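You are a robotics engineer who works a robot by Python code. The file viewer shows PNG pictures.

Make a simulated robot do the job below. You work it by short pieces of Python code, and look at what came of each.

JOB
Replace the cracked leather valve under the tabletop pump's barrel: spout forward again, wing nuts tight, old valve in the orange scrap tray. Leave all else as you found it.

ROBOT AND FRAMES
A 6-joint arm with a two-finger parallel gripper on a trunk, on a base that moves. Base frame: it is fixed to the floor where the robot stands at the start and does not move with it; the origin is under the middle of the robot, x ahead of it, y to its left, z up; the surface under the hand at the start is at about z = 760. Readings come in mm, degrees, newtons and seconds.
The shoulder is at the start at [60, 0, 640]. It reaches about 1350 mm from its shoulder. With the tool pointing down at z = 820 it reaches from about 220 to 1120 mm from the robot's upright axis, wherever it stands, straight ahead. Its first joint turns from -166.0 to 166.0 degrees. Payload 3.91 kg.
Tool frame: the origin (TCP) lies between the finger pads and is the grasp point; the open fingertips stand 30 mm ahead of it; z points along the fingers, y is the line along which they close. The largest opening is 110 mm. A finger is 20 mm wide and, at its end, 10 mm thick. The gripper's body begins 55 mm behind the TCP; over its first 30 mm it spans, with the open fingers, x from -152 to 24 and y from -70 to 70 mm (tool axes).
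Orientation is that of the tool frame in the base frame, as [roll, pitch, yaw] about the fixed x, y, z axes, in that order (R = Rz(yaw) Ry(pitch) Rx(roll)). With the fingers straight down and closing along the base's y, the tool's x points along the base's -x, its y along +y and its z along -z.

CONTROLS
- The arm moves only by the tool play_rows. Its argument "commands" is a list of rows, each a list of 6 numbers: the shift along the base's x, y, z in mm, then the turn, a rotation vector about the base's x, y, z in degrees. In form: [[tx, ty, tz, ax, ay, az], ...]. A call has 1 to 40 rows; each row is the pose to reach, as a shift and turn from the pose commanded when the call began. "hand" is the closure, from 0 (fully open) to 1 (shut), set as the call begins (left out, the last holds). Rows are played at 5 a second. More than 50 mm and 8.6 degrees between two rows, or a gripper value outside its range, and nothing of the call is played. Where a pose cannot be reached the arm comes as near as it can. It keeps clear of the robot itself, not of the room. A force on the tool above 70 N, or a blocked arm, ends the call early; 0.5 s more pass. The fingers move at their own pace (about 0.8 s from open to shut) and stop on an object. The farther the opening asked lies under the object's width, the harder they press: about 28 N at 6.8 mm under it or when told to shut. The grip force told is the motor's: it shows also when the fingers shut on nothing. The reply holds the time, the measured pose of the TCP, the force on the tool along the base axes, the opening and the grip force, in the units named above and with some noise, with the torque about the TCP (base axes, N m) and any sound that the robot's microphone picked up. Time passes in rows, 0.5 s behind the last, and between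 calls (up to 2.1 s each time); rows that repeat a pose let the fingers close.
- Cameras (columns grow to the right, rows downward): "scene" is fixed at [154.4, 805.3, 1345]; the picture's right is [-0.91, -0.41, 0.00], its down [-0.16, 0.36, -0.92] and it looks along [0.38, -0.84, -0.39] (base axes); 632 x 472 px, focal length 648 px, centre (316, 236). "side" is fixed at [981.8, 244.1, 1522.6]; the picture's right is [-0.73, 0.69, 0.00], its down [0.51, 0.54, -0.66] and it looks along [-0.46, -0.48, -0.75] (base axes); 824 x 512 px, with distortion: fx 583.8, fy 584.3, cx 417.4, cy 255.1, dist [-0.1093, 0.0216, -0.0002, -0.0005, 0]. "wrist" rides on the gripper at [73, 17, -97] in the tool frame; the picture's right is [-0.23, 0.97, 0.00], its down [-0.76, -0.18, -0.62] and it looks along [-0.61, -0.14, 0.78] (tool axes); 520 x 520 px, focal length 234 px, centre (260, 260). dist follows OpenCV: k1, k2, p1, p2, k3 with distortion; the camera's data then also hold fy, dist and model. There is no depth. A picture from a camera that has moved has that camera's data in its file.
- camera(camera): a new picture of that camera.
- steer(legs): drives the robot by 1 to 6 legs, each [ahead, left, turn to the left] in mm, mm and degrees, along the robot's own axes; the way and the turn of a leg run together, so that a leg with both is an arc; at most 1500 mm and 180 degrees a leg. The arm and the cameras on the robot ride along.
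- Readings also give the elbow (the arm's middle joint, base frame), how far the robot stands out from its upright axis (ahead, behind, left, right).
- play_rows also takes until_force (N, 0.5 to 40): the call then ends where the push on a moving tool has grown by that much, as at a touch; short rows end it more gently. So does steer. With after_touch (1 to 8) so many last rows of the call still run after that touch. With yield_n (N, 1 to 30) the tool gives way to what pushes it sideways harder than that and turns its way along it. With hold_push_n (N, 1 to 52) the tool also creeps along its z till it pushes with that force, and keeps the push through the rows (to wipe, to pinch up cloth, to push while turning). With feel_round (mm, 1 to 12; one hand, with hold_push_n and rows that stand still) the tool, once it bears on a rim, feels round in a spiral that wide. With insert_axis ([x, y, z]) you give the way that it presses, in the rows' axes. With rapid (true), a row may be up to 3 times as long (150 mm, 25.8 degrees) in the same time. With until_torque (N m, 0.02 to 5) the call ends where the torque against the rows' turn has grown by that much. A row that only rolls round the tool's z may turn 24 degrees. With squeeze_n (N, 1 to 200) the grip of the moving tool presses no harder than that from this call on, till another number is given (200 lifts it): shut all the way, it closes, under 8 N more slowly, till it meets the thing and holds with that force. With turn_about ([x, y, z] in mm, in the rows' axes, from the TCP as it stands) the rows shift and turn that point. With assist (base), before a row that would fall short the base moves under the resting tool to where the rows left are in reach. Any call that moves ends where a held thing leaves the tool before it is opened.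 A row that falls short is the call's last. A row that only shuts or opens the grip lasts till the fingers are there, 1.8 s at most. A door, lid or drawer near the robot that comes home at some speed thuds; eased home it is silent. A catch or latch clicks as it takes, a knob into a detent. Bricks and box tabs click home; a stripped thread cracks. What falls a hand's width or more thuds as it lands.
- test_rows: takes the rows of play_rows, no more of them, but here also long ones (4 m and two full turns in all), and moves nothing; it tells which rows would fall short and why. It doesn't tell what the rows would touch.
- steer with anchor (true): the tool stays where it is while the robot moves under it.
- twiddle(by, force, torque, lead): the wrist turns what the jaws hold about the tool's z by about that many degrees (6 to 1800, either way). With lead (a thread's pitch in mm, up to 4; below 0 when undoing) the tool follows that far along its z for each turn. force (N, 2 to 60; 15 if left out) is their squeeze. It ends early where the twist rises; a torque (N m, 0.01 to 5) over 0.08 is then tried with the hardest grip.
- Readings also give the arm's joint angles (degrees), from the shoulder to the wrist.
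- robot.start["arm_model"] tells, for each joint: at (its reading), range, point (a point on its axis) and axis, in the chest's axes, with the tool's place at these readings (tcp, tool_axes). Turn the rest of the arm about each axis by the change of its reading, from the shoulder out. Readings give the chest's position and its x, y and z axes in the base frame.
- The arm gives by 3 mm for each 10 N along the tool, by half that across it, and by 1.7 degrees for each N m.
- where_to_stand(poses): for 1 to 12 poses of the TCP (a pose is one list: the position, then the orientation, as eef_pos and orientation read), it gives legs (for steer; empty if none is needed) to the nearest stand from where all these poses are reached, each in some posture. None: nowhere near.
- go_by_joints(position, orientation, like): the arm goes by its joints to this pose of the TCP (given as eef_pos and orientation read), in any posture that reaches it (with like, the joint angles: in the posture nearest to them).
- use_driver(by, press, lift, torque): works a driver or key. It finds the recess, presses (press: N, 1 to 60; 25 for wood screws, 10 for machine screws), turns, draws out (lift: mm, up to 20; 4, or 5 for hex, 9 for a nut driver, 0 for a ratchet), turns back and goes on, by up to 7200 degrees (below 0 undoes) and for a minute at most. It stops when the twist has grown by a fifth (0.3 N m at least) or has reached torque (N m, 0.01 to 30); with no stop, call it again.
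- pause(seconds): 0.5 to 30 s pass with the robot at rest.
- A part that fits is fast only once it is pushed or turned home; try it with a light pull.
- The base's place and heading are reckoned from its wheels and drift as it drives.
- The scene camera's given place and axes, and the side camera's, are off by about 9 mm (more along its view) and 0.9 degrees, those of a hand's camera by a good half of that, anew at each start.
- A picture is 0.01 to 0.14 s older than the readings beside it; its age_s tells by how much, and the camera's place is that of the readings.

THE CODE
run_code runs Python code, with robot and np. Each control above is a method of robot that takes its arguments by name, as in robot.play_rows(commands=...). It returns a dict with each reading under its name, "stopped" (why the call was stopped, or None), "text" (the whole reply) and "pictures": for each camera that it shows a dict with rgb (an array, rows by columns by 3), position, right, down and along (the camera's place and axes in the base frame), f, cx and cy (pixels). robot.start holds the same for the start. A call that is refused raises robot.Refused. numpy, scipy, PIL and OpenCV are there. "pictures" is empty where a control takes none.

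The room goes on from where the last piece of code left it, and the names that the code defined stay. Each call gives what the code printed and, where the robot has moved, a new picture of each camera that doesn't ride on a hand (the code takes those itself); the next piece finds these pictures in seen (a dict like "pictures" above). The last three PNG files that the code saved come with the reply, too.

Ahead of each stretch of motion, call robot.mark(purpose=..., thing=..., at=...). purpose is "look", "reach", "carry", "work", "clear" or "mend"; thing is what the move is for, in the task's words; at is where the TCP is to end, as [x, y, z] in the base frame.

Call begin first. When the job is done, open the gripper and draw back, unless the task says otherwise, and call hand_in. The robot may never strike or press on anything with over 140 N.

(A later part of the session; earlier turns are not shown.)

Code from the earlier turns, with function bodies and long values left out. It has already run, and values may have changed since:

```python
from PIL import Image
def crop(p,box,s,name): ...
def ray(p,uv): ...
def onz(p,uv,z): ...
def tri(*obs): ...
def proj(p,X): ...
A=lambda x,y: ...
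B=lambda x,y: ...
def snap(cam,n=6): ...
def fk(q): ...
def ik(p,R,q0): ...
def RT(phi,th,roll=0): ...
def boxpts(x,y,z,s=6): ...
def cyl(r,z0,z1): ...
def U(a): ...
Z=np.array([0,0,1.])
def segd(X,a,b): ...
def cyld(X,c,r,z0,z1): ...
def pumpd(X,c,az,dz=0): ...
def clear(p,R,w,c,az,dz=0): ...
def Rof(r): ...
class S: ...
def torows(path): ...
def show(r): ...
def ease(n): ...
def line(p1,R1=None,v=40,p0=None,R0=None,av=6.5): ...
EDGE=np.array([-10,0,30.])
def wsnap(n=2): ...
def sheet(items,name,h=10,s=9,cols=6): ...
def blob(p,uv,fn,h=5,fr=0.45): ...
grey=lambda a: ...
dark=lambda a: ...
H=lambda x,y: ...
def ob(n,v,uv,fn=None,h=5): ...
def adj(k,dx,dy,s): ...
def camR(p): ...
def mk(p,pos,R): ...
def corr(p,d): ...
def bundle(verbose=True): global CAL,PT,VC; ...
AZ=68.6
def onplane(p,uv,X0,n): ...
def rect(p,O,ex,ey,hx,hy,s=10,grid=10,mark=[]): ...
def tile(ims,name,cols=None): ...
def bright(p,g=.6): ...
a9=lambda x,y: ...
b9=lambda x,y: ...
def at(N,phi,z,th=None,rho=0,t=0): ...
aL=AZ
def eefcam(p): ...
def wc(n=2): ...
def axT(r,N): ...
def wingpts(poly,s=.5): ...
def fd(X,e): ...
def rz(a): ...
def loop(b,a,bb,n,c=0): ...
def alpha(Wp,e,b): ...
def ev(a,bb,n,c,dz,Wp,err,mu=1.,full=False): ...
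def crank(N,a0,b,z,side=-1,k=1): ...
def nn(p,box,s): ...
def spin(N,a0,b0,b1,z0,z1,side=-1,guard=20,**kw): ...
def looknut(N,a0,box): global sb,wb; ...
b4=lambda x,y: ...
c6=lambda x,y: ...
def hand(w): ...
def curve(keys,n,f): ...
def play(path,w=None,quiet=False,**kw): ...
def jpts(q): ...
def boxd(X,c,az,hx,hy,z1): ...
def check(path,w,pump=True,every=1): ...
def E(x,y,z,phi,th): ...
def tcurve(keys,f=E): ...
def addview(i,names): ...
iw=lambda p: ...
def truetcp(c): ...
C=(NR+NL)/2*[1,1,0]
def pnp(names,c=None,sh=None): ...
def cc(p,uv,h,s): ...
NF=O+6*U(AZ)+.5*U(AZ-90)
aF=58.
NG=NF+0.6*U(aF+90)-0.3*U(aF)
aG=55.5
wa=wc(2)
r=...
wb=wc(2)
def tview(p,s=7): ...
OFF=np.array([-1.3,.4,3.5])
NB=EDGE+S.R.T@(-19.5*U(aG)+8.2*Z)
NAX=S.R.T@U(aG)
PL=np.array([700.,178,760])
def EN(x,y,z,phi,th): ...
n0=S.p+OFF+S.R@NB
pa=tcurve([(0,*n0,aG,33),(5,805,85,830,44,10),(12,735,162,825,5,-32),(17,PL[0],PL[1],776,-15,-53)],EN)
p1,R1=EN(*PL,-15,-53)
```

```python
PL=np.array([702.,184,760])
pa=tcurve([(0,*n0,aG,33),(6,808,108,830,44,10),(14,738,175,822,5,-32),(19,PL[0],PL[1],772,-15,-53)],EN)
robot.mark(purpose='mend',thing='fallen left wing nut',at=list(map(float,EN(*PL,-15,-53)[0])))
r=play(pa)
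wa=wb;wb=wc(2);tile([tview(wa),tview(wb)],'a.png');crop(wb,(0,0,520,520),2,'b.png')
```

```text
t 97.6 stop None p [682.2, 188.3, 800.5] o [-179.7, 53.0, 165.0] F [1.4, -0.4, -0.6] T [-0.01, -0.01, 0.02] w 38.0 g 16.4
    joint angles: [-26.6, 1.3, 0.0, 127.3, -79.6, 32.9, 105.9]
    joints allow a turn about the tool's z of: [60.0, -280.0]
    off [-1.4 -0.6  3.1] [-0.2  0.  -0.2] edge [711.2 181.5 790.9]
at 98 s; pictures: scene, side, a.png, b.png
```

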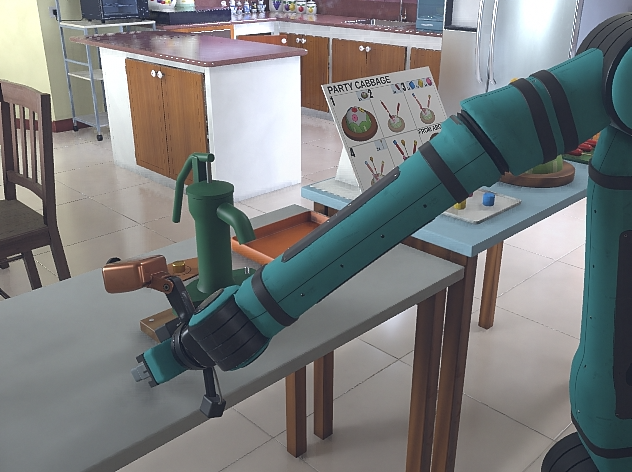

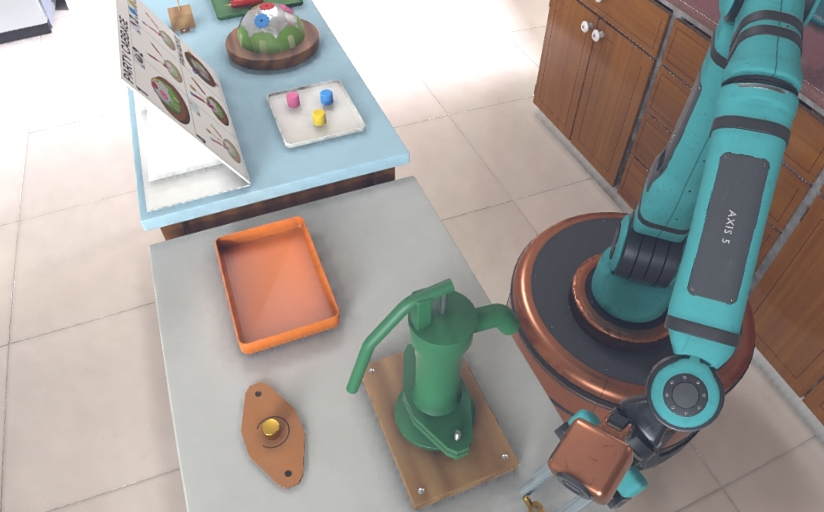

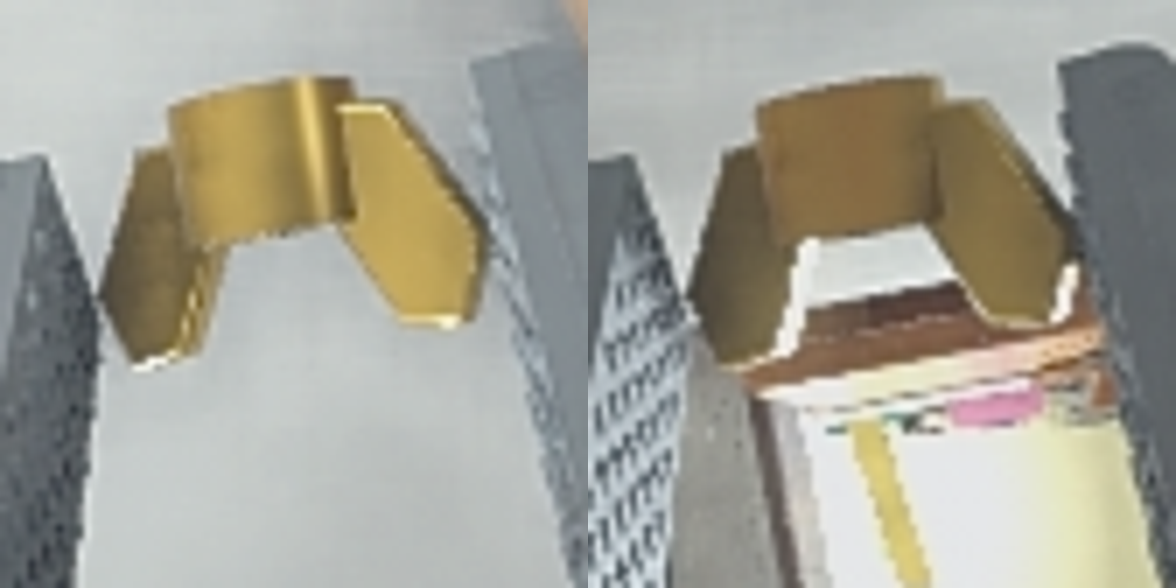

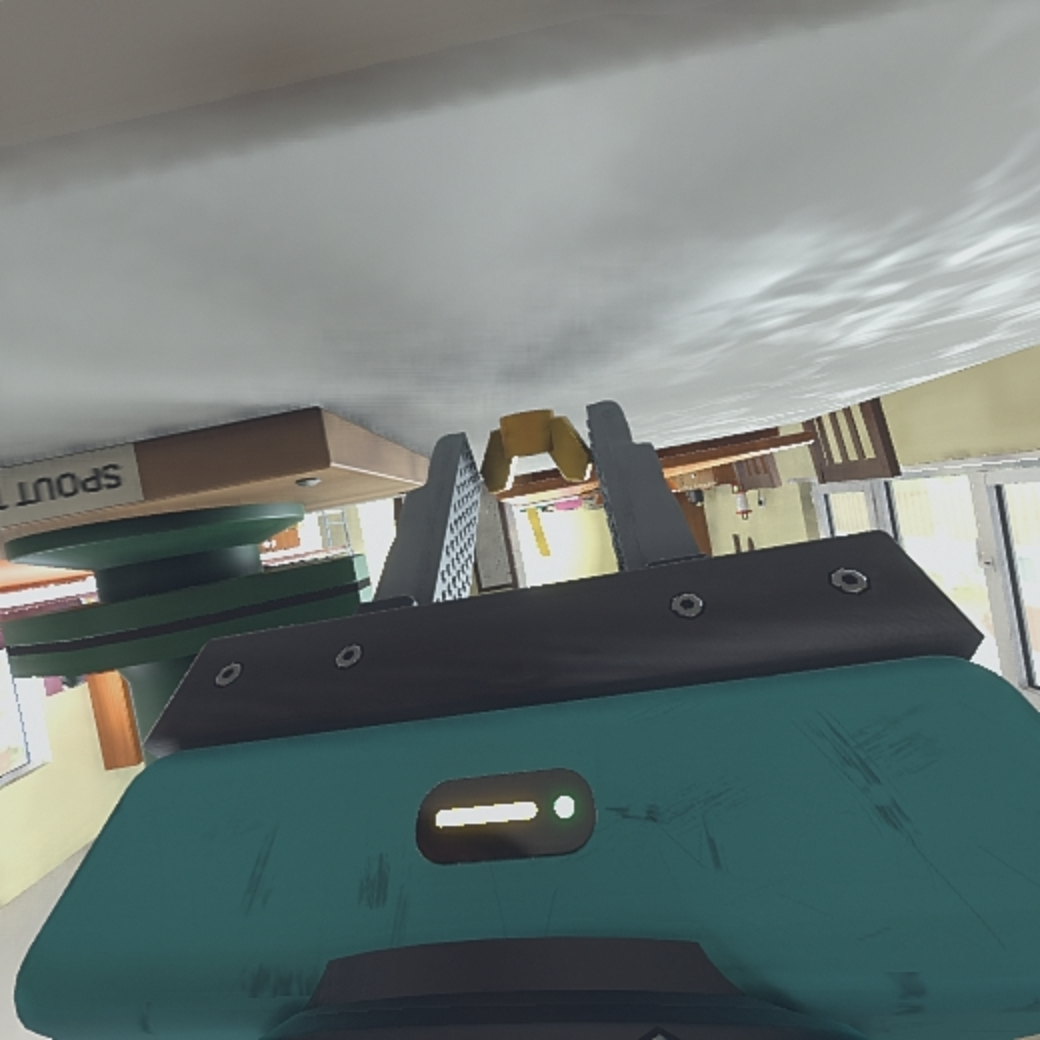

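```python
zt=onplane(wb,H(320,407),PT['b2'],U(-15))[2];zb=onplane(wb,H(331,466),PT['b2'],U(-15))[2];zn=onplane(wb,(262.7,207.0),PL,U(-15))[2]
print(zt,zb,zn)
dz=float(np.clip(zn-zt-0.6,10,14))
r=play(line(S.p-dz*Z,v=3),until_force=4)
wa=wc(2)
r=play([(S.p,S.R)],w=80,squeeze_n=200)
wb=wc(2);tile([tview(wa),tview(wb)],'a.png')
```

```text
761.2864431495161 779.32477951607 773.1143817559475
t 98.9 stop None p [681.6, 189.8, 790.1] o [-179.8, 52.8, 164.9] F [-0.1, 0.9, -0.5] T [0.02, -0.02, 0.04] w 38.0 g 16.2
    joint angles: [-26.7, 2.1, 0.0, 127.8, -81.5, 32.7, 108.3]
    joints allow a turn about the tool's z of: [60.0, -280.0]
    off [-2.   0.9  3.9] [-0.1  0.2 -0.3] edge [711.2 181.5 779.7]
t 99.6 stop None p [681.5, 190.0, 789.6] o [-179.7, 52.8, 165.0] F [0.2, -0.3, -0.3] T [0.0, 0.03, -0.02] w 79.2 g 0.1
    mean force: [-0.11, 0.22, 0.17]
    joint angles: [-26.7, 2.1, 0.0, 127.8, -81.5, 32.8, 108.2]
    joints allow a turn about the tool's z of: [60.0, -280.0]
    off [-2.1  1.1  3.4] [-0.1  0.2 -0.2] edge [711.2 181.5 779.7]
at 100 s; pictures: scene, side, a.png
```

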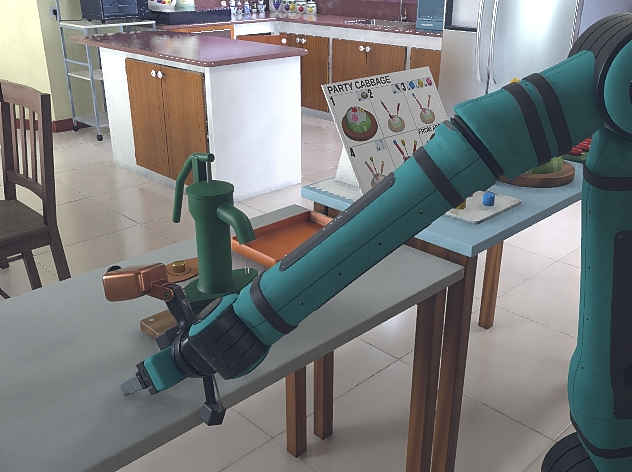

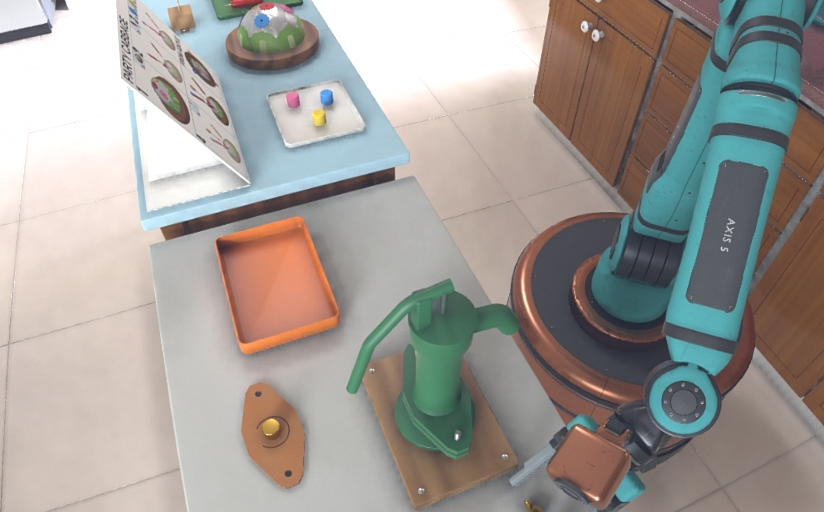

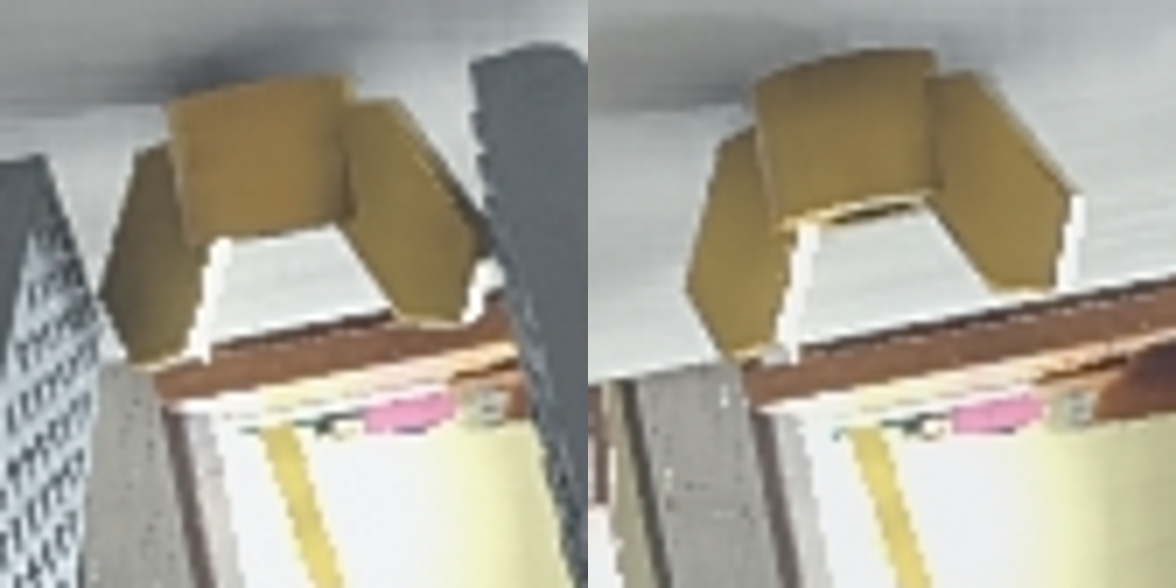

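```python
GP=np.array([0,0,18.]);TB=58;OFF=np.array([-1.7,.6,3.3])
def EG(x,y,z,phi,th): R=RT(phi,th);return np.array([x,y,z])-R@GP-OFF,R
g0=S.p+OFF+S.R@GP;pre=C+55*U(aL)
pa=tcurve([(0,*g0,-15,-53),(2,697,186,815,-11,-47),(11,745,165,905,30,8),(20,pre[0],pre[1],942,aL,TB)],EG)
check(pa+line(*EG(C[0],C[1],938,aL,TB),p0=pa[-1][0],R0=pa[-1][1],v=20),80)
```

```text
0 [-26.   1. 126. -73.  31.  97.] [(13, 'fing', 'board'), (23, 'fing', 'table'), (41, 'fing', 'flange')]
1 [-25.  -0. 124. -61.  29.  84.] [(24, 'fing', 'board'), (40, 'fing', 'table'), (41, 'fing', 'flange')]
2 [-23.  -1. 122. -46.  29.  67.] [(36, 'fing', 'board'), (40, 'fing', 'flange'), (53, 'fing', 'table')]
3 [-21.  -1. 119. -30.  31.  47.] [(41, 'fing', 'flange'), (48, 'fing', 'board'), (65, 'fing', 'table')]
4 [-19.   0. 115. -17.  36.  30.] [(43, 'fing', 'flange'), (60, 'fing', 'board'), (68, 'body', 'spout')]
5 [-17.   2. 110.  -8.  43.  17.] [(47, 'fing', 'flange'), (67, 'body', 'spout'), (71, 'body', 'barrel')]
6 [-16.   4. 106.  -2.  52.   7.] [(52, 'fing', 'flange'), (64, 'body', 'barrel'), (71, 'body', 'spout')]
7 [-15.   7. 101.   0.  61.  -1.] [(58, 'body', 'barrel'), (58, 'fing', 'flange'), (74, 'wrist', 'barrel')]
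8 [-14.   9.  96.   1.  70.  -6.] [(62, 'body', 'barrel'), (65, 'fing', 'flange'), (83, 'wrist', 'barrel')]
9 [-14.  12.  92.  -0.  78. -11.] [(70, 'fing', 'flange'), (72, 'body', 'barrel'), (93, 'fing', 'barrel')]
10 [-14.  14.  89.  -2.  85. -15.] [(75, 'fing', 'flange'), (81, 'body', 'barrel'), (99, 'fing', 'barrel')]
11 [-15.  16.  86.  -5.  91. -19.] [(79, 'fing', 'flange'), (89, 'body', 'barrel'), (99, 'fing', 'barrel')]
12 [-15.  18.  84.  -8.  96. -23.] [(82, 'fing', 'flange'), (94, 'fing', 'barrel'), (95, 'body', 'barrel')]
13 [-15.  19.  83. -12. 101. -28.] [(85, 'fing', 'flange'), (88, 'fing', 'barrel'), (100, 'body', 'barrel')]
14 [-16.  20.  82. -16. 105. -32.] [(80, 'fing', 'barrel'), (84, 'fing', 'flange'), (101, 'cam', 'barrel')]
15 [-16.  20.  82. -21. 108. -37.] [(72, 'fing', 'barrel'), (84, 'fing', 'flange'), (101, 'cam', 'barrel')]
16 [-17.  20.  83. -27. 109. -41.] [(61, 'fing', 'barrel'), (85, 'fing', 'flange'), (96, 'fing', 'handle')]
17 [-17.  20.  85. -33. 110. -45.] [(49, 'fing', 'barrel'), (77, 'fing', 'spout'), (82, 'fing', 'handle')]
18 [-17.  19.  87. -39. 110. -49.] [(38, 'fing', 'barrel'), (58, 'fing', 'spout'), (69, 'fing', 'handle')]
19 [-17.  18.  90. -45. 110. -52.] [(27, 'fing', 'barrel'), (40, 'fing', 'spout'), (57, 'fing', 'handle')]
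20 [-16.  17.  92. -45. 109. -52.] [(16, 'fing', 'barrel'), (28, 'fing', 'spout'), (48, 'body', 'barrel')]
21 [-15.  16.  93. -46. 107. -53.] [(11, 'fing', 'barrel'), (21, 'fing', 'spout'), (30, 'body', 'barrel')]
22 [-14.  15.  95. -46. 106. -53.] [(10, 'fing', 'barrel'), (11, 'body', 'barrel'), (12, 'fing', 'spout')]
max step 20.306592219271216 8.640061409182454 every row is in reach
at 100 s; pictures: scene, side
```

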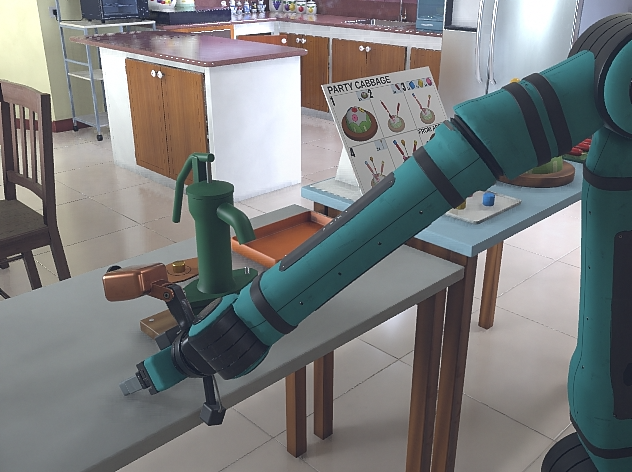

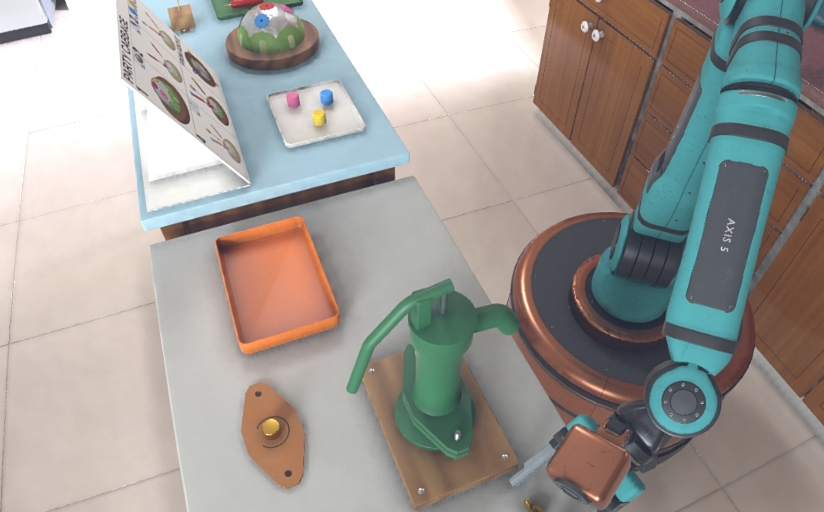

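```python
pa=tcurve([(0,*g0,-15,-53),(2,697,186,815,-11,-47),(12,745,160,905,30,8),(21,pre[0],pre[1],940,aL,TB)],EG)
robot.mark(purpose='reach',thing="pump's barrel",at=list(map(float,EG(C[0],C[1],938,aL,TB)[0])))
r=play(pa)
wb=wc(2);c2,off=pnp(['s3','h1','h2'],sh='c.png');crop(wb,(0,0,520,520),2,'a.png')
if np.linalg.norm(off-OFF)<5: OFF=(2*off+np.array(r['eef_pos'])-S.p)/3
r=play(line(*EG(C[0],C[1],938,aL,TB),v=14))
wb=wc(2);crop(wb,(0,0,520,520),2,'b.png');c2,off=pnp(['s3','h1','h2'])
```

```text
t 104.4 stop None p [725.5, 65.3, 951.9] o [179.9, -57.9, -111.6] F [0.7, -0.5, -0.3] T [0.02, 0.03, 0.01] w 79.2 g 0.1
    joint angles: [-17.3, 17.8, 0.0, 90.4, -44.4, 109.7, -51.7]
    joints allow a turn about the tool's z of: [190.0, -90.0]
    off [-1.9  0.6  5.7] [ 0.1  0.  -0.3] edge [718.4  46.5 925.2]
   pnp ['s3', 'h1', 'h2'] cost 18.7 true-cmd [-2.  1.  5.]
t 105.8 stop None p [706.7, 11.7, 945.2] o [179.9, -58.0, -111.1] F [0.6, 0.3, 0.0] T [-0.01, 0.02, -0.01] w 79.2 g 0.1
    joint angles: [-13.9, 14.8, 0.0, 95.2, -46.2, 106.0, -53.0]
    joints allow a turn about the tool's z of: [200.0, -100.0]
    off [-0.9 -1.5  2.9] [0.  0.  0.2] edge [698.3  -4.7 923.2]
   pnp ['h2'] cost 1.1 true-cmd [-0.6 -0.4  3.6]
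at 106 s; pictures: scene, side, c.png, a.png, b.png
```

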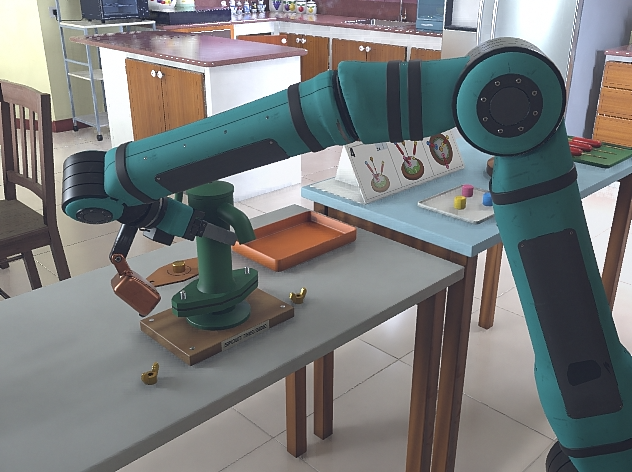

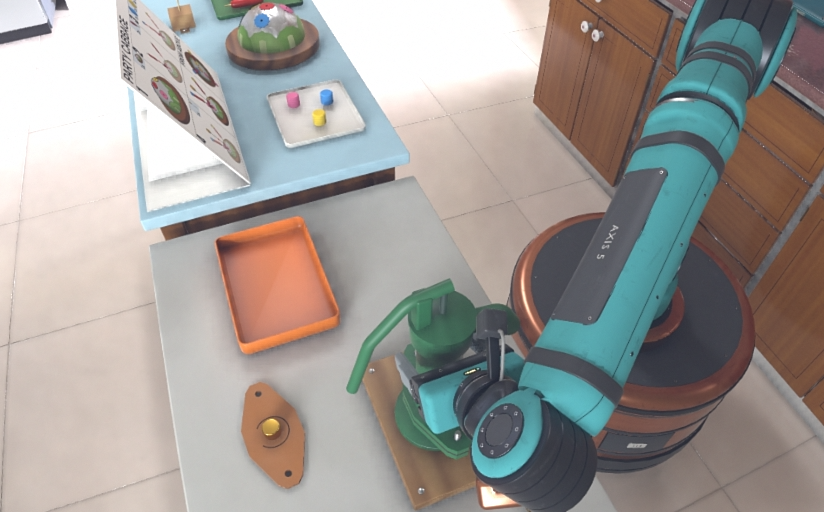

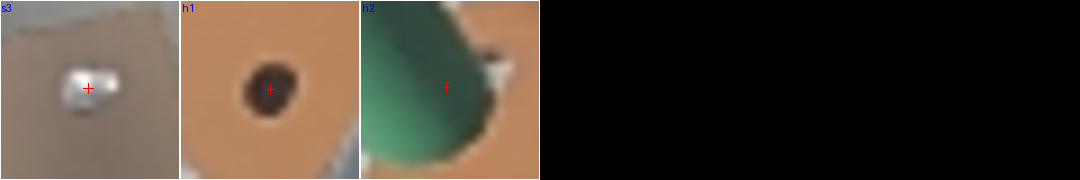

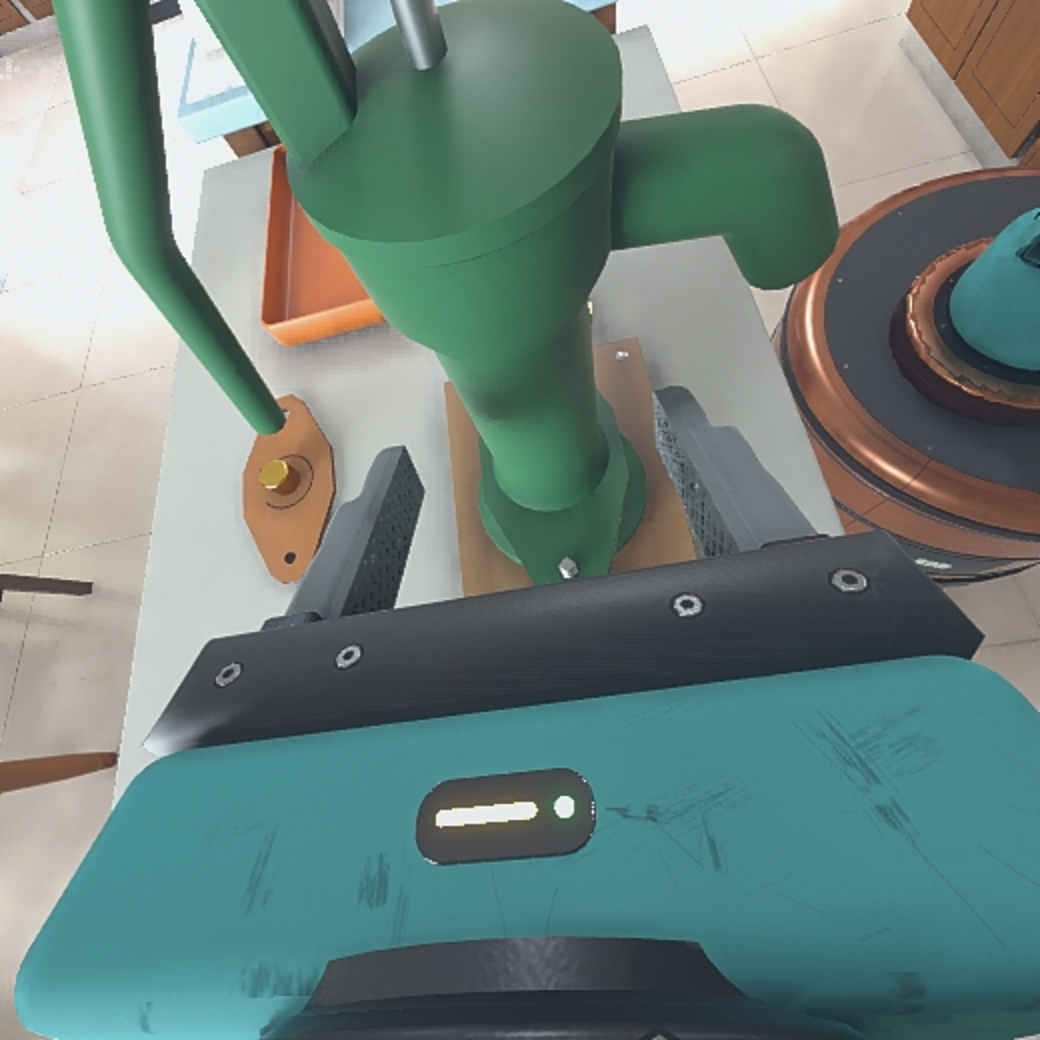

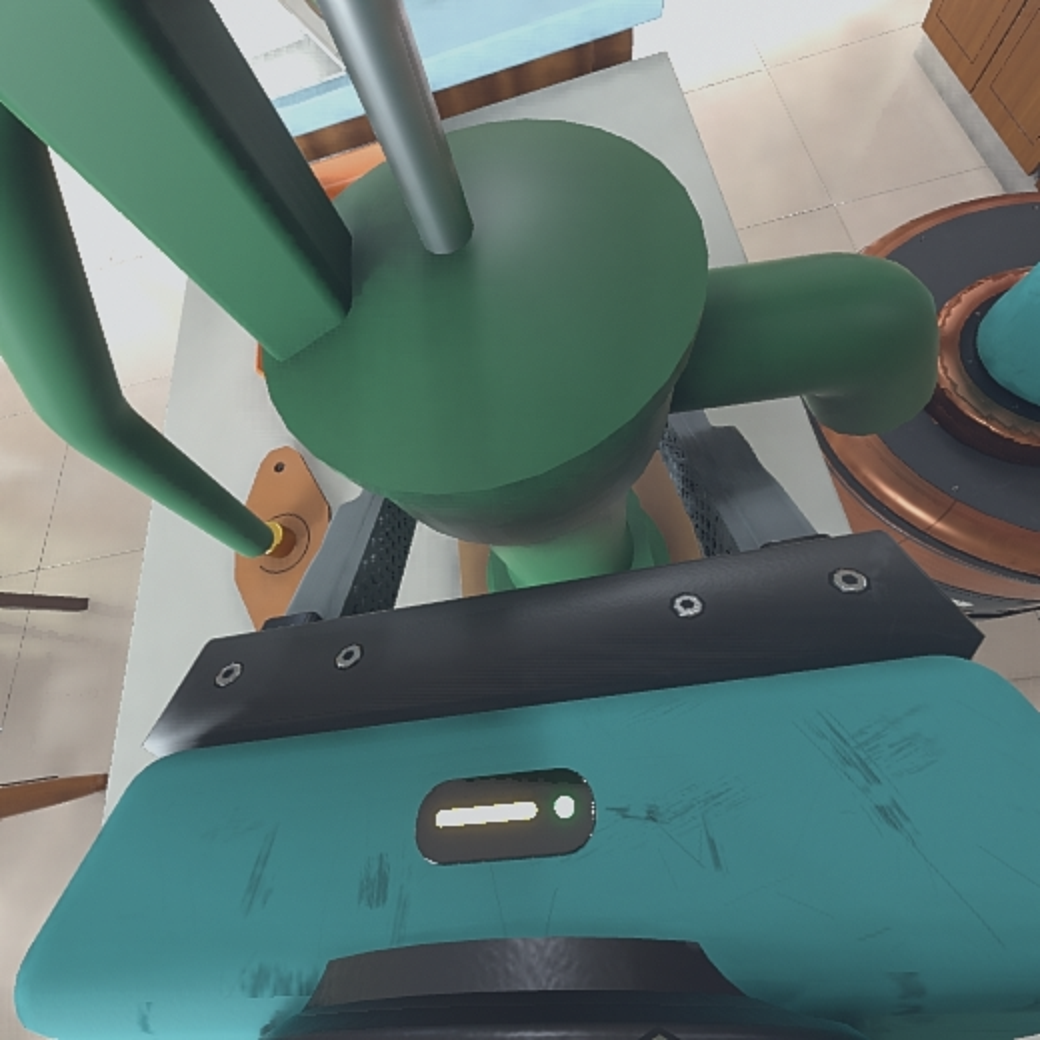

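```python
OFF=np.array([-.8,-.5,3.5])
p1,R1=EG(C[0],C[1],936.5,aL,TB)
r=play([(p1,R1)]*2,w=0)
wB0=wc(3);gB=(S.p.copy(),S.R.copy(),r);scB0=corr(snap('scene',3),CAL['scene']);sdB0=corr(snap('side',3),CAL['side'])
assert 50<r['grip_width']<58 and np.linalg.norm(r['contact_force'])<12
PB=C+235*U(aL)-35*U(aL+90)
robot.mark(purpose='carry',thing="pump's barrel",at=list(map(float,EG(PB[0],PB[1],872,aL,TB)[0])))
r=play(line(S.p+16*Z,v=4)+line(S.p+44*Z,v=7,p0=S.p+16*Z),until_force=30)
wB1=wc(3);scB1=corr(snap('scene',3),CAL['scene'])
crop(bright(scB1),(150,220,290,340),7,'a.png')
Image.fromarray(np.hstack([wB0['rgb'],wB1['rgb']])).save('b.png')
```

```text
t 106.7 stop None p [705.2, 13.9, 945.6] o [-179.8, -58.0, -111.3] F [1.8, -2.6, 1.5] T [0.05, -0.01, -0.05] w 55.9 g 28.4
    joint angles: [-14.0, 14.7, 0.0, 95.3, -46.2, 106.0, -52.9]
    joints allow a turn about the tool's z of: [200.0, -100.0]
    off [-1.3 -0.7  3.1] [-0.  -0.1  0.3] edge [698.3  -4.7 921.7]
t 109.1 stop None p [705.5, 15.5, 988.7] o [-180.0, -57.6, -111.2] F [-0.6, -0.5, -16.4] T [0.21, -0.15, 0.02] w 55.9 g 28.6
    joint angles: [-14.1, 13.7, 0.0, 91.8, -46.9, 108.9, -56.1]
    joints allow a turn about the tool's z of: [200.0, -90.0]
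    off [-1.   0.9  2.2] [ 0.4 -0.1  0.2] edge [698.3  -4.7 965.7]
at 109 s; pictures: scene, side, a.png, b.png
```

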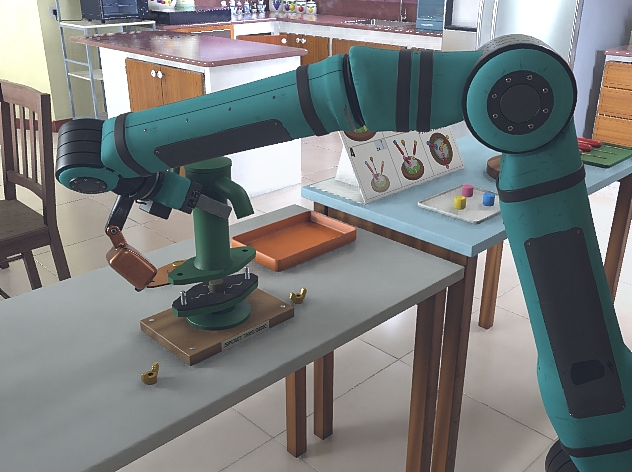

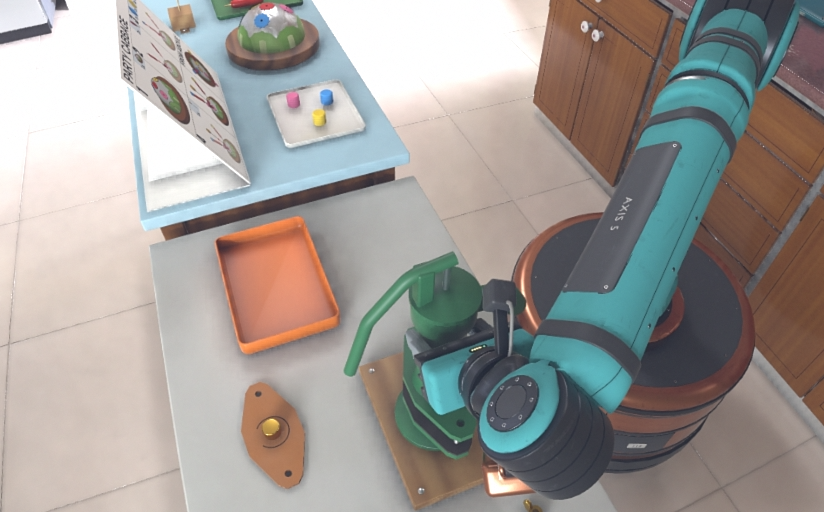

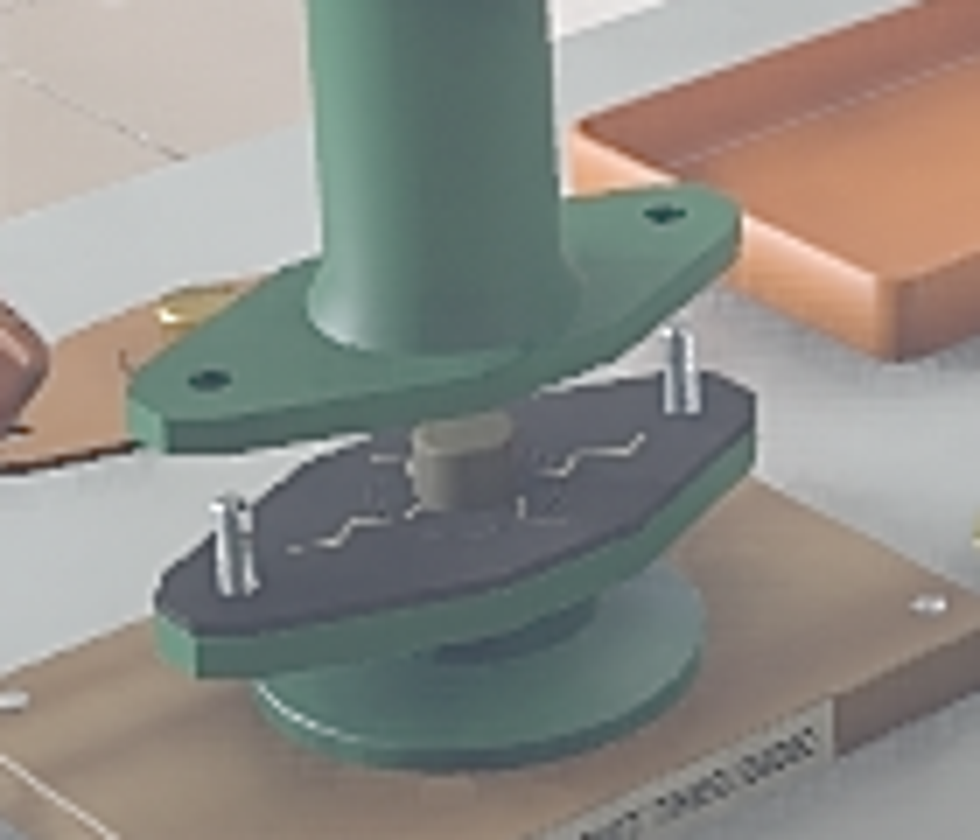

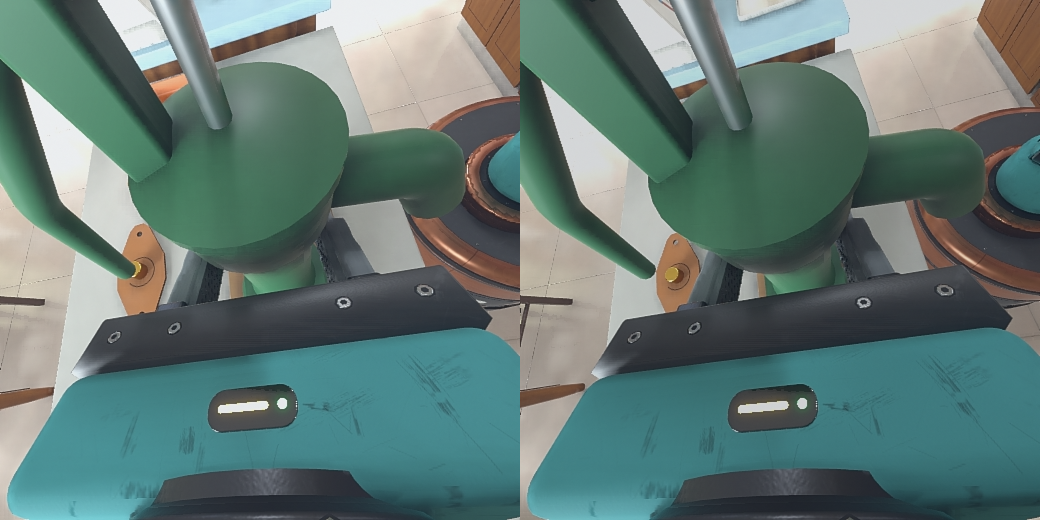

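```python
PB=C+218*U(aL)-3*U(aL+90)
def EB(rho,t,z): 
    x=C+rho*U(aL)+t*U(aL+90);return EG(x[0],x[1],z,aL,TB)
pa=tcurve([(0,0,0,980.5),(2,45,0,982),(6,165,-2,974),(8,205,-3,945),(11,218,-3,884)],EB)
check(pa,56,pump=False)
for p,R in pa: print((p+OFF+R@GP-C)@np.c_[U(aL),U(aL+90),Z]-[0,0,112.5])
```

```text
0 [-15.  15.  90. -47. 111. -56.] [(109, 'cop', 'flange'), (132, 'fing', 'flange'), (144, 'cop', 'table')]
1 [-17.  17.  88. -46. 112. -55.] [(122, 'cop', 'flange'), (132, 'fing', 'flange'), (145, 'cop', 'table')]
2 [-18.  19.  85. -45. 114. -54.] [(132, 'fing', 'flange'), (141, 'cop', 'flange'), (144, 'cop', 'table')]
3 [-20.  21.  82. -45. 115. -54.] [(131, 'fing', 'flange'), (143, 'cop', 'table'), (166, 'cop', 'flange')]
4 [-22.  23.  79. -44. 117. -53.] [(137, 'fing', 'flange'), (140, 'cop', 'table'), (184, 'fing', 'board')]
5 [-23.  25.  77. -43. 118. -52.] [(137, 'cop', 'table'), (146, 'fing', 'flange'), (186, 'fing', 'board')]
6 [-24.  27.  75. -43. 119. -52.] [(125, 'cop', 'table'), (151, 'fing', 'flange'), (184, 'fing', 'board')]
7 [-25.  29.  74. -42. 119. -50.] [(108, 'cop', 'table'), (150, 'fing', 'flange'), (170, 'fing', 'table')]
8 [-25.  29.  75. -41. 118. -49.] [(90, 'cop', 'table'), (145, 'fing', 'flange'), (152, 'fing', 'table')]
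9 [-26.  30.  76. -40. 117. -47.] [(69, 'cop', 'table'), (132, 'fing', 'table'), (138, 'fing', 'flange')]
10 [-26.  31.  77. -40. 115. -46.] [(47, 'cop', 'table'), (109, 'fing', 'table'), (125, 'body', 'table')]
max step 32.37253138278499 0.0 would fall short: row 5, 6, 7, 8, 9, 10 (row 5: joint 5 at its end (1 is at the shoulder); short by 23.0 mm and 1.0 degrees; another posture of the arm reaches the last pose; with assist the robot looks for a place from which the rows are in reach)
[ 21.2  -0.  869.2]
[ 45.    0.  869.5]
[ 73.6  -0.2 869. ]
[105.9  -0.8 867.4]
[137.8  -1.4 864.9]
[165.   -2.  861.5]
[189.   -2.6 850.2]
[205.   -3.  832.5]
[211.7  -3.  814.5]
[216.3  -3.  794.2]
[218.   -3.  771.5]
at 109 s; pictures: scene, side
```

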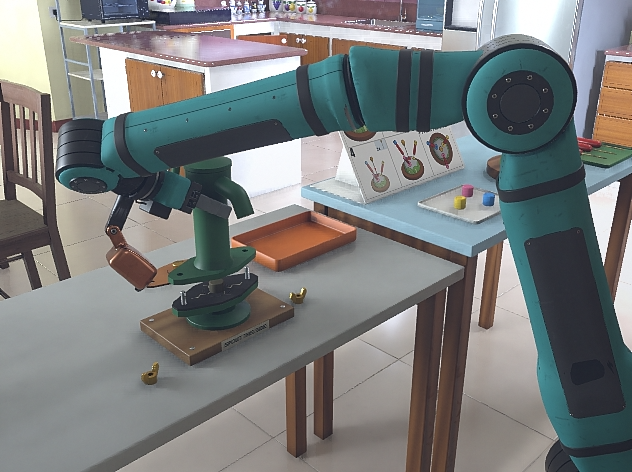

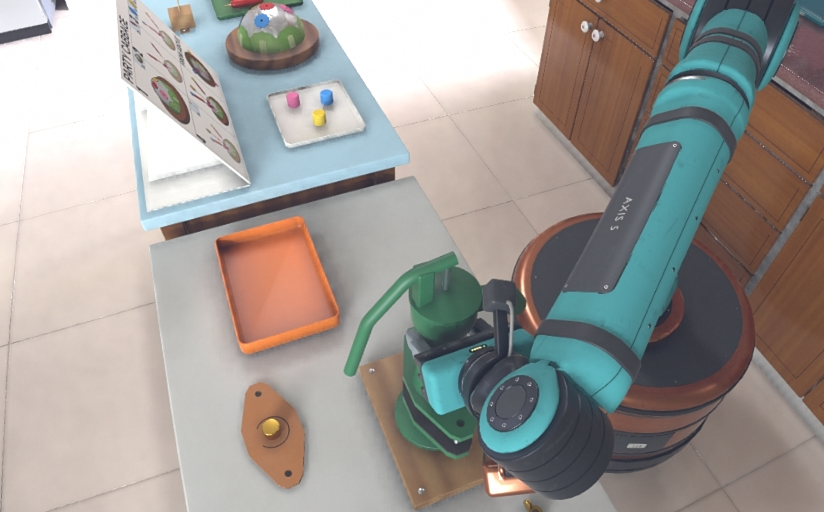

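```python
def EB(rho,t,z,dphi): 
    x=C+rho*U(aL)+t*U(aL+90);return EG(x[0],x[1],z,aL+dphi,TB)
KB=[(0,0,0,980.5,0),(2,45,0,982,4),(6,165,-8,974,16),(8,205,-11,945,19.5),(11,218,-12,882,20)]
pa=tcurve(KB,EB)
check(pa,56,pump=False,every=2)
assert 'every row' in robot.test_rows(commands=torows(pa))['text']
r=play(pa)
r=play(line(S.p-18*Z,v=2),until_force=13)
wB2=wc(2);Image.fromarray(np.hstack([wB0['rgb'],wB2['rgb']])).save('b.png')
```

```text
0 [-16.  15.  90. -47. 109. -57.] [(108, 'cop', 'flange'), (132, 'fing', 'flange'), (144, 'cop', 'board')]
2 [-19.  17.  88. -48. 109. -58.] [(132, 'fing', 'flange'), (138, 'cop', 'flange'), (144, 'cop', 'table')]
4 [-24.  20.  84. -49. 108. -60.] [(134, 'fing', 'flange'), (140, 'cop', 'table'), (181, 'cop', 'flange')]
6 [-26.  23.  81. -50. 106. -61.] [(125, 'cop', 'table'), (143, 'fing', 'flange'), (179, 'fing', 'board')]
8 [-28.  25.  82. -50. 104. -59.] [(89, 'cop', 'table'), (134, 'fing', 'flange'), (152, 'fing', 'table')]
10 [-28.  26.  85. -49. 102. -56.] [(45, 'cop', 'table'), (107, 'fing', 'table'), (117, 'fing', 'flange')]
max step 32.267225887312065 3.30709609683793 every row is in reach
t 111.9 stop None p [790.9, 213.4, 891.5] o [-179.6, -58.0, -91.7] F [0.4, -0.3, -16.6] T [0.22, -0.08, 0.0] w 55.9 g 28.1
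    joint angles: [-27.8, 25.4, 0.0, 85.1, -48.9, 101.4, -56.1]
    joints allow a turn about the tool's z of: [220.0, -110.0]
    off [-1.1 -0.8  3.5] [-0.  -0.2  0. ] edge [790.7 193.6 867.2]
t 114.3 stop stopped in row 9: the force on the tool changed by as much as was asked; the commanded pose now lies on the row's line, as far along as the tool got p [791.4, 215.8, 879.8] o [-179.9, -58.0, -91.5] F [0.6, -0.5, -12.7] T [0.3, 0.06, 0.02] w 55.9 g 28.4
    joint angles: [-27.9, 26.0, 0.0, 85.6, -48.8, 100.9, -55.4]
    joints allow a turn about the tool's z of: [220.0, -110.0]
    stopped in row 9: the force on the tool changed by as much as was asked; the commanded pose now lies on the row's line, as far along as the tool got
    off [-0.6  1.6  3.5] [-0.  -0.1 -0. ] edge [790.7 193.6 855.4]
at 114 s; pictures: scene, side, b.png
```

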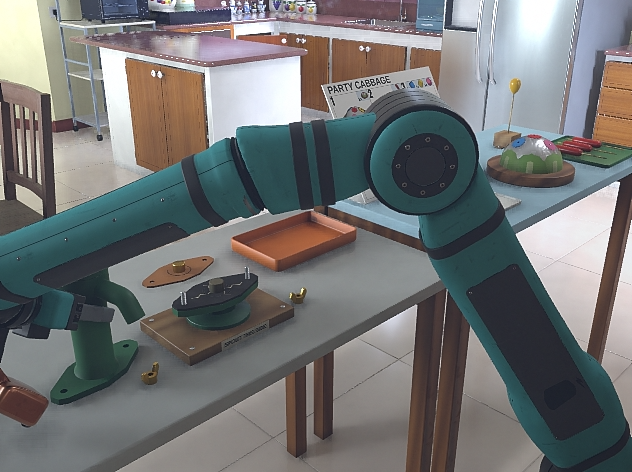

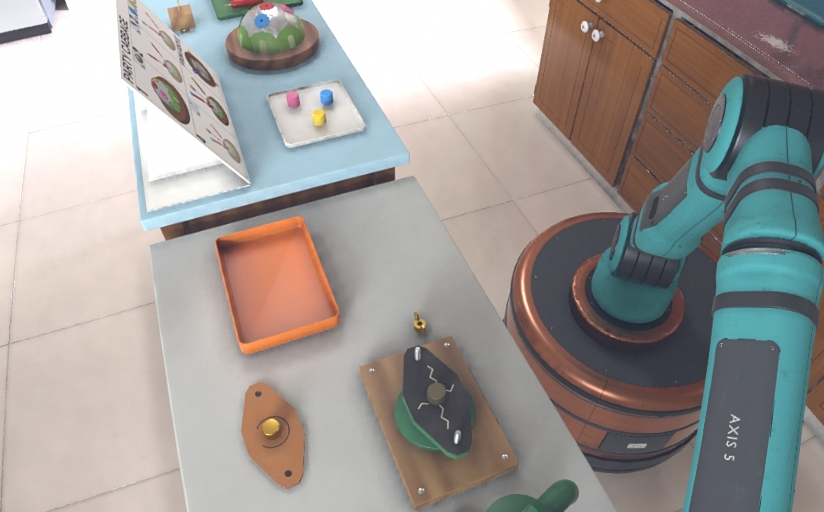

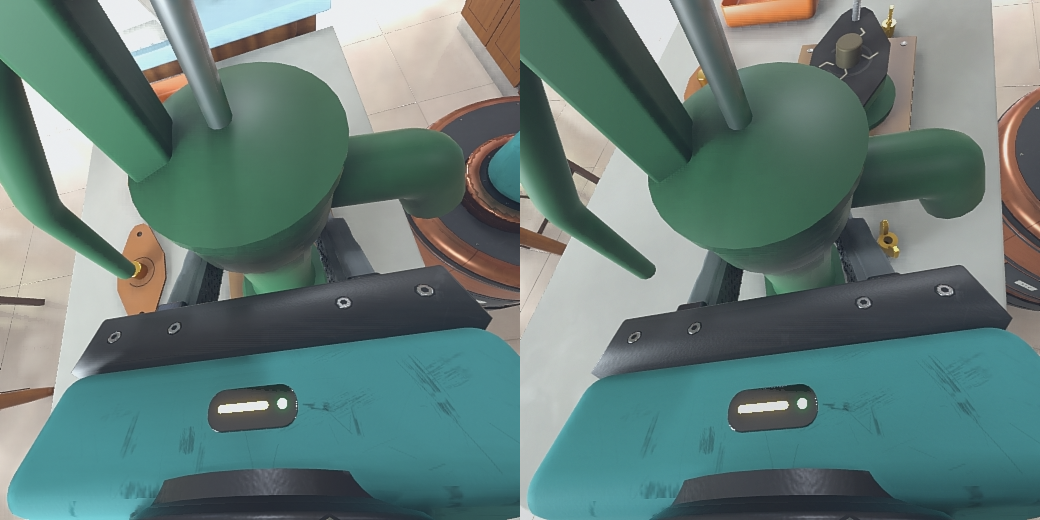

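```python
PB=(S.p+OFF+S.R@GP)*[1,1,0];PUMP=[PB,aL+20,-73];aB=aL+20
aV=AZ-90;TV=18;KP=np.array([-4,0,30.])
def EK(x,y,z,phi,th=TV): R=RT(phi,th);return np.array([x,y,z])-R@KP-OFF,R
k0=S.p+OFF+S.R@KP-2*Z
b1=k0+48*U(aB)
KBV=[(0,*k0,aB,TB),(2,b1[0],b1[1],k0[2]+8,aB-2,TB-2),(7,730,275,945,aB-33,40),(11,675,170,985,aB-62,25),(15,688,45,950,aB-90,19),(19,C[0],C[1],868,aV,TV)]
pa=tcurve(KBV,EK)
check(pa,76)
sd=corr(snap('side',3),CAL['side'])
tile([rect(bright(sd),C+824.5*Z,U(AZ-90),U(AZ),50,90,5,0),rect(bright(sd),PT['knob']*[1,1,0]+762.3*Z,U(AZ-90),U(AZ),50,90,5,0)],'a.png')
```

```text
0 [-29.  28.  83. -47. 103. -55.] [(11, 'fing', 'barrel'), (29, 'fing', 'spout'), (36, 'cop', 'table')]
1 [-30.  29.  80. -46. 104. -54.] [(20, 'fing', 'barrel'), (37, 'fing', 'spout'), (45, 'cop', 'table')]
2 [-30.  29.  78. -43. 107. -53.] [(22, 'fing', 'barrel'), (41, 'fing', 'spout'), (60, 'fing', 'handle')]
3 [-30.  29.  75. -38. 111. -50.] [(12, 'fing', 'barrel'), (48, 'fing', 'spout'), (66, 'fing', 'handle')]
4 [-30.  29.  73. -32. 114. -45.] [(8, 'fing', 'barrel'), (45, 'fing', 'spout'), (67, 'fing', 'handle')]
5 [-29.  28.  71. -26. 117. -38.] [(6, 'fing', 'barrel'), (40, 'fing', 'spout'), (59, 'fing', 'handle')]
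6 [-28.  26.  71. -20. 118. -31.] [(11, 'fing', 'barrel'), (40, 'fing', 'spout'), (48, 'fing', 'handle')]
7 [-26.  24.  73. -15. 117. -25.] [(15, 'fing', 'barrel'), (36, 'fing', 'handle'), (39, 'fing', 'spout')]
8 [-24.  20.  76. -10. 114. -19.] [(27, 'fing', 'barrel'), (29, 'fing', 'handle'), (41, 'body', 'handle')]
9 [-20.  16.  80.  -7. 112. -14.] [(33, 'cop', 'handle'), (52, 'body', 'handle'), (53, 'fing', 'handle')]
10 [-17.  13.  82.  -4. 109. -10.] [(20, 'cop', 'handle'), (55, 'body', 'handle'), (66, 'cop', 'barrel')]
11 [-14.  12.  84.  -2. 107.  -6.] [(19, 'cop', 'handle'), (63, 'body', 'handle'), (67, 'cop', 'barrel')]
12 [-10.  11.  86.  -1. 104.  -2.] [(26, 'cop', 'handle'), (63, 'cop', 'barrel'), (77, 'fing', 'spout')]
13 [ -6.  11.  87.   0. 102.   1.] [(65, 'cop', 'barrel'), (66, 'cop', 'handle'), (83, 'body', 'handle')]
14 [ -4.  11.  89.   2. 100.   5.] [(85, 'cop', 'barrel'), (94, 'body', 'handle'), (96, 'body', 'barrel')]
15 [-2. 11. 90.  3. 98.  9.] [(97, 'body', 'barrel'), (98, 'fing', 'flange'), (106, 'body', 'handle')]
16 [-0. 11. 92.  4. 95. 12.] [(79, 'fing', 'flange'), (100, 'body', 'barrel'), (114, 'fing', 'barrel')]
17 [ 1. 11. 93.  5. 93. 15.] [(56, 'fing', 'flange'), (107, 'body', 'barrel'), (111, 'fing', 'board')]
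18 [ 2. 12. 95.  6. 90. 19.] [(31, 'fing', 'flange'), (86, 'fing', 'board'), (106, 'fing', 'table')]
max step 41.20847972231599 8.603718732918548 would fall short: row 6, 7, 8 (row 6: joint 5 at its end (1 is at the shoulder); short by 9.0 mm and 3.0 degrees; another posture of the arm reaches the last pose; with assist the robot looks for a place from which the rows are in reach)
at 114 s; pictures: scene, side, a.png
```

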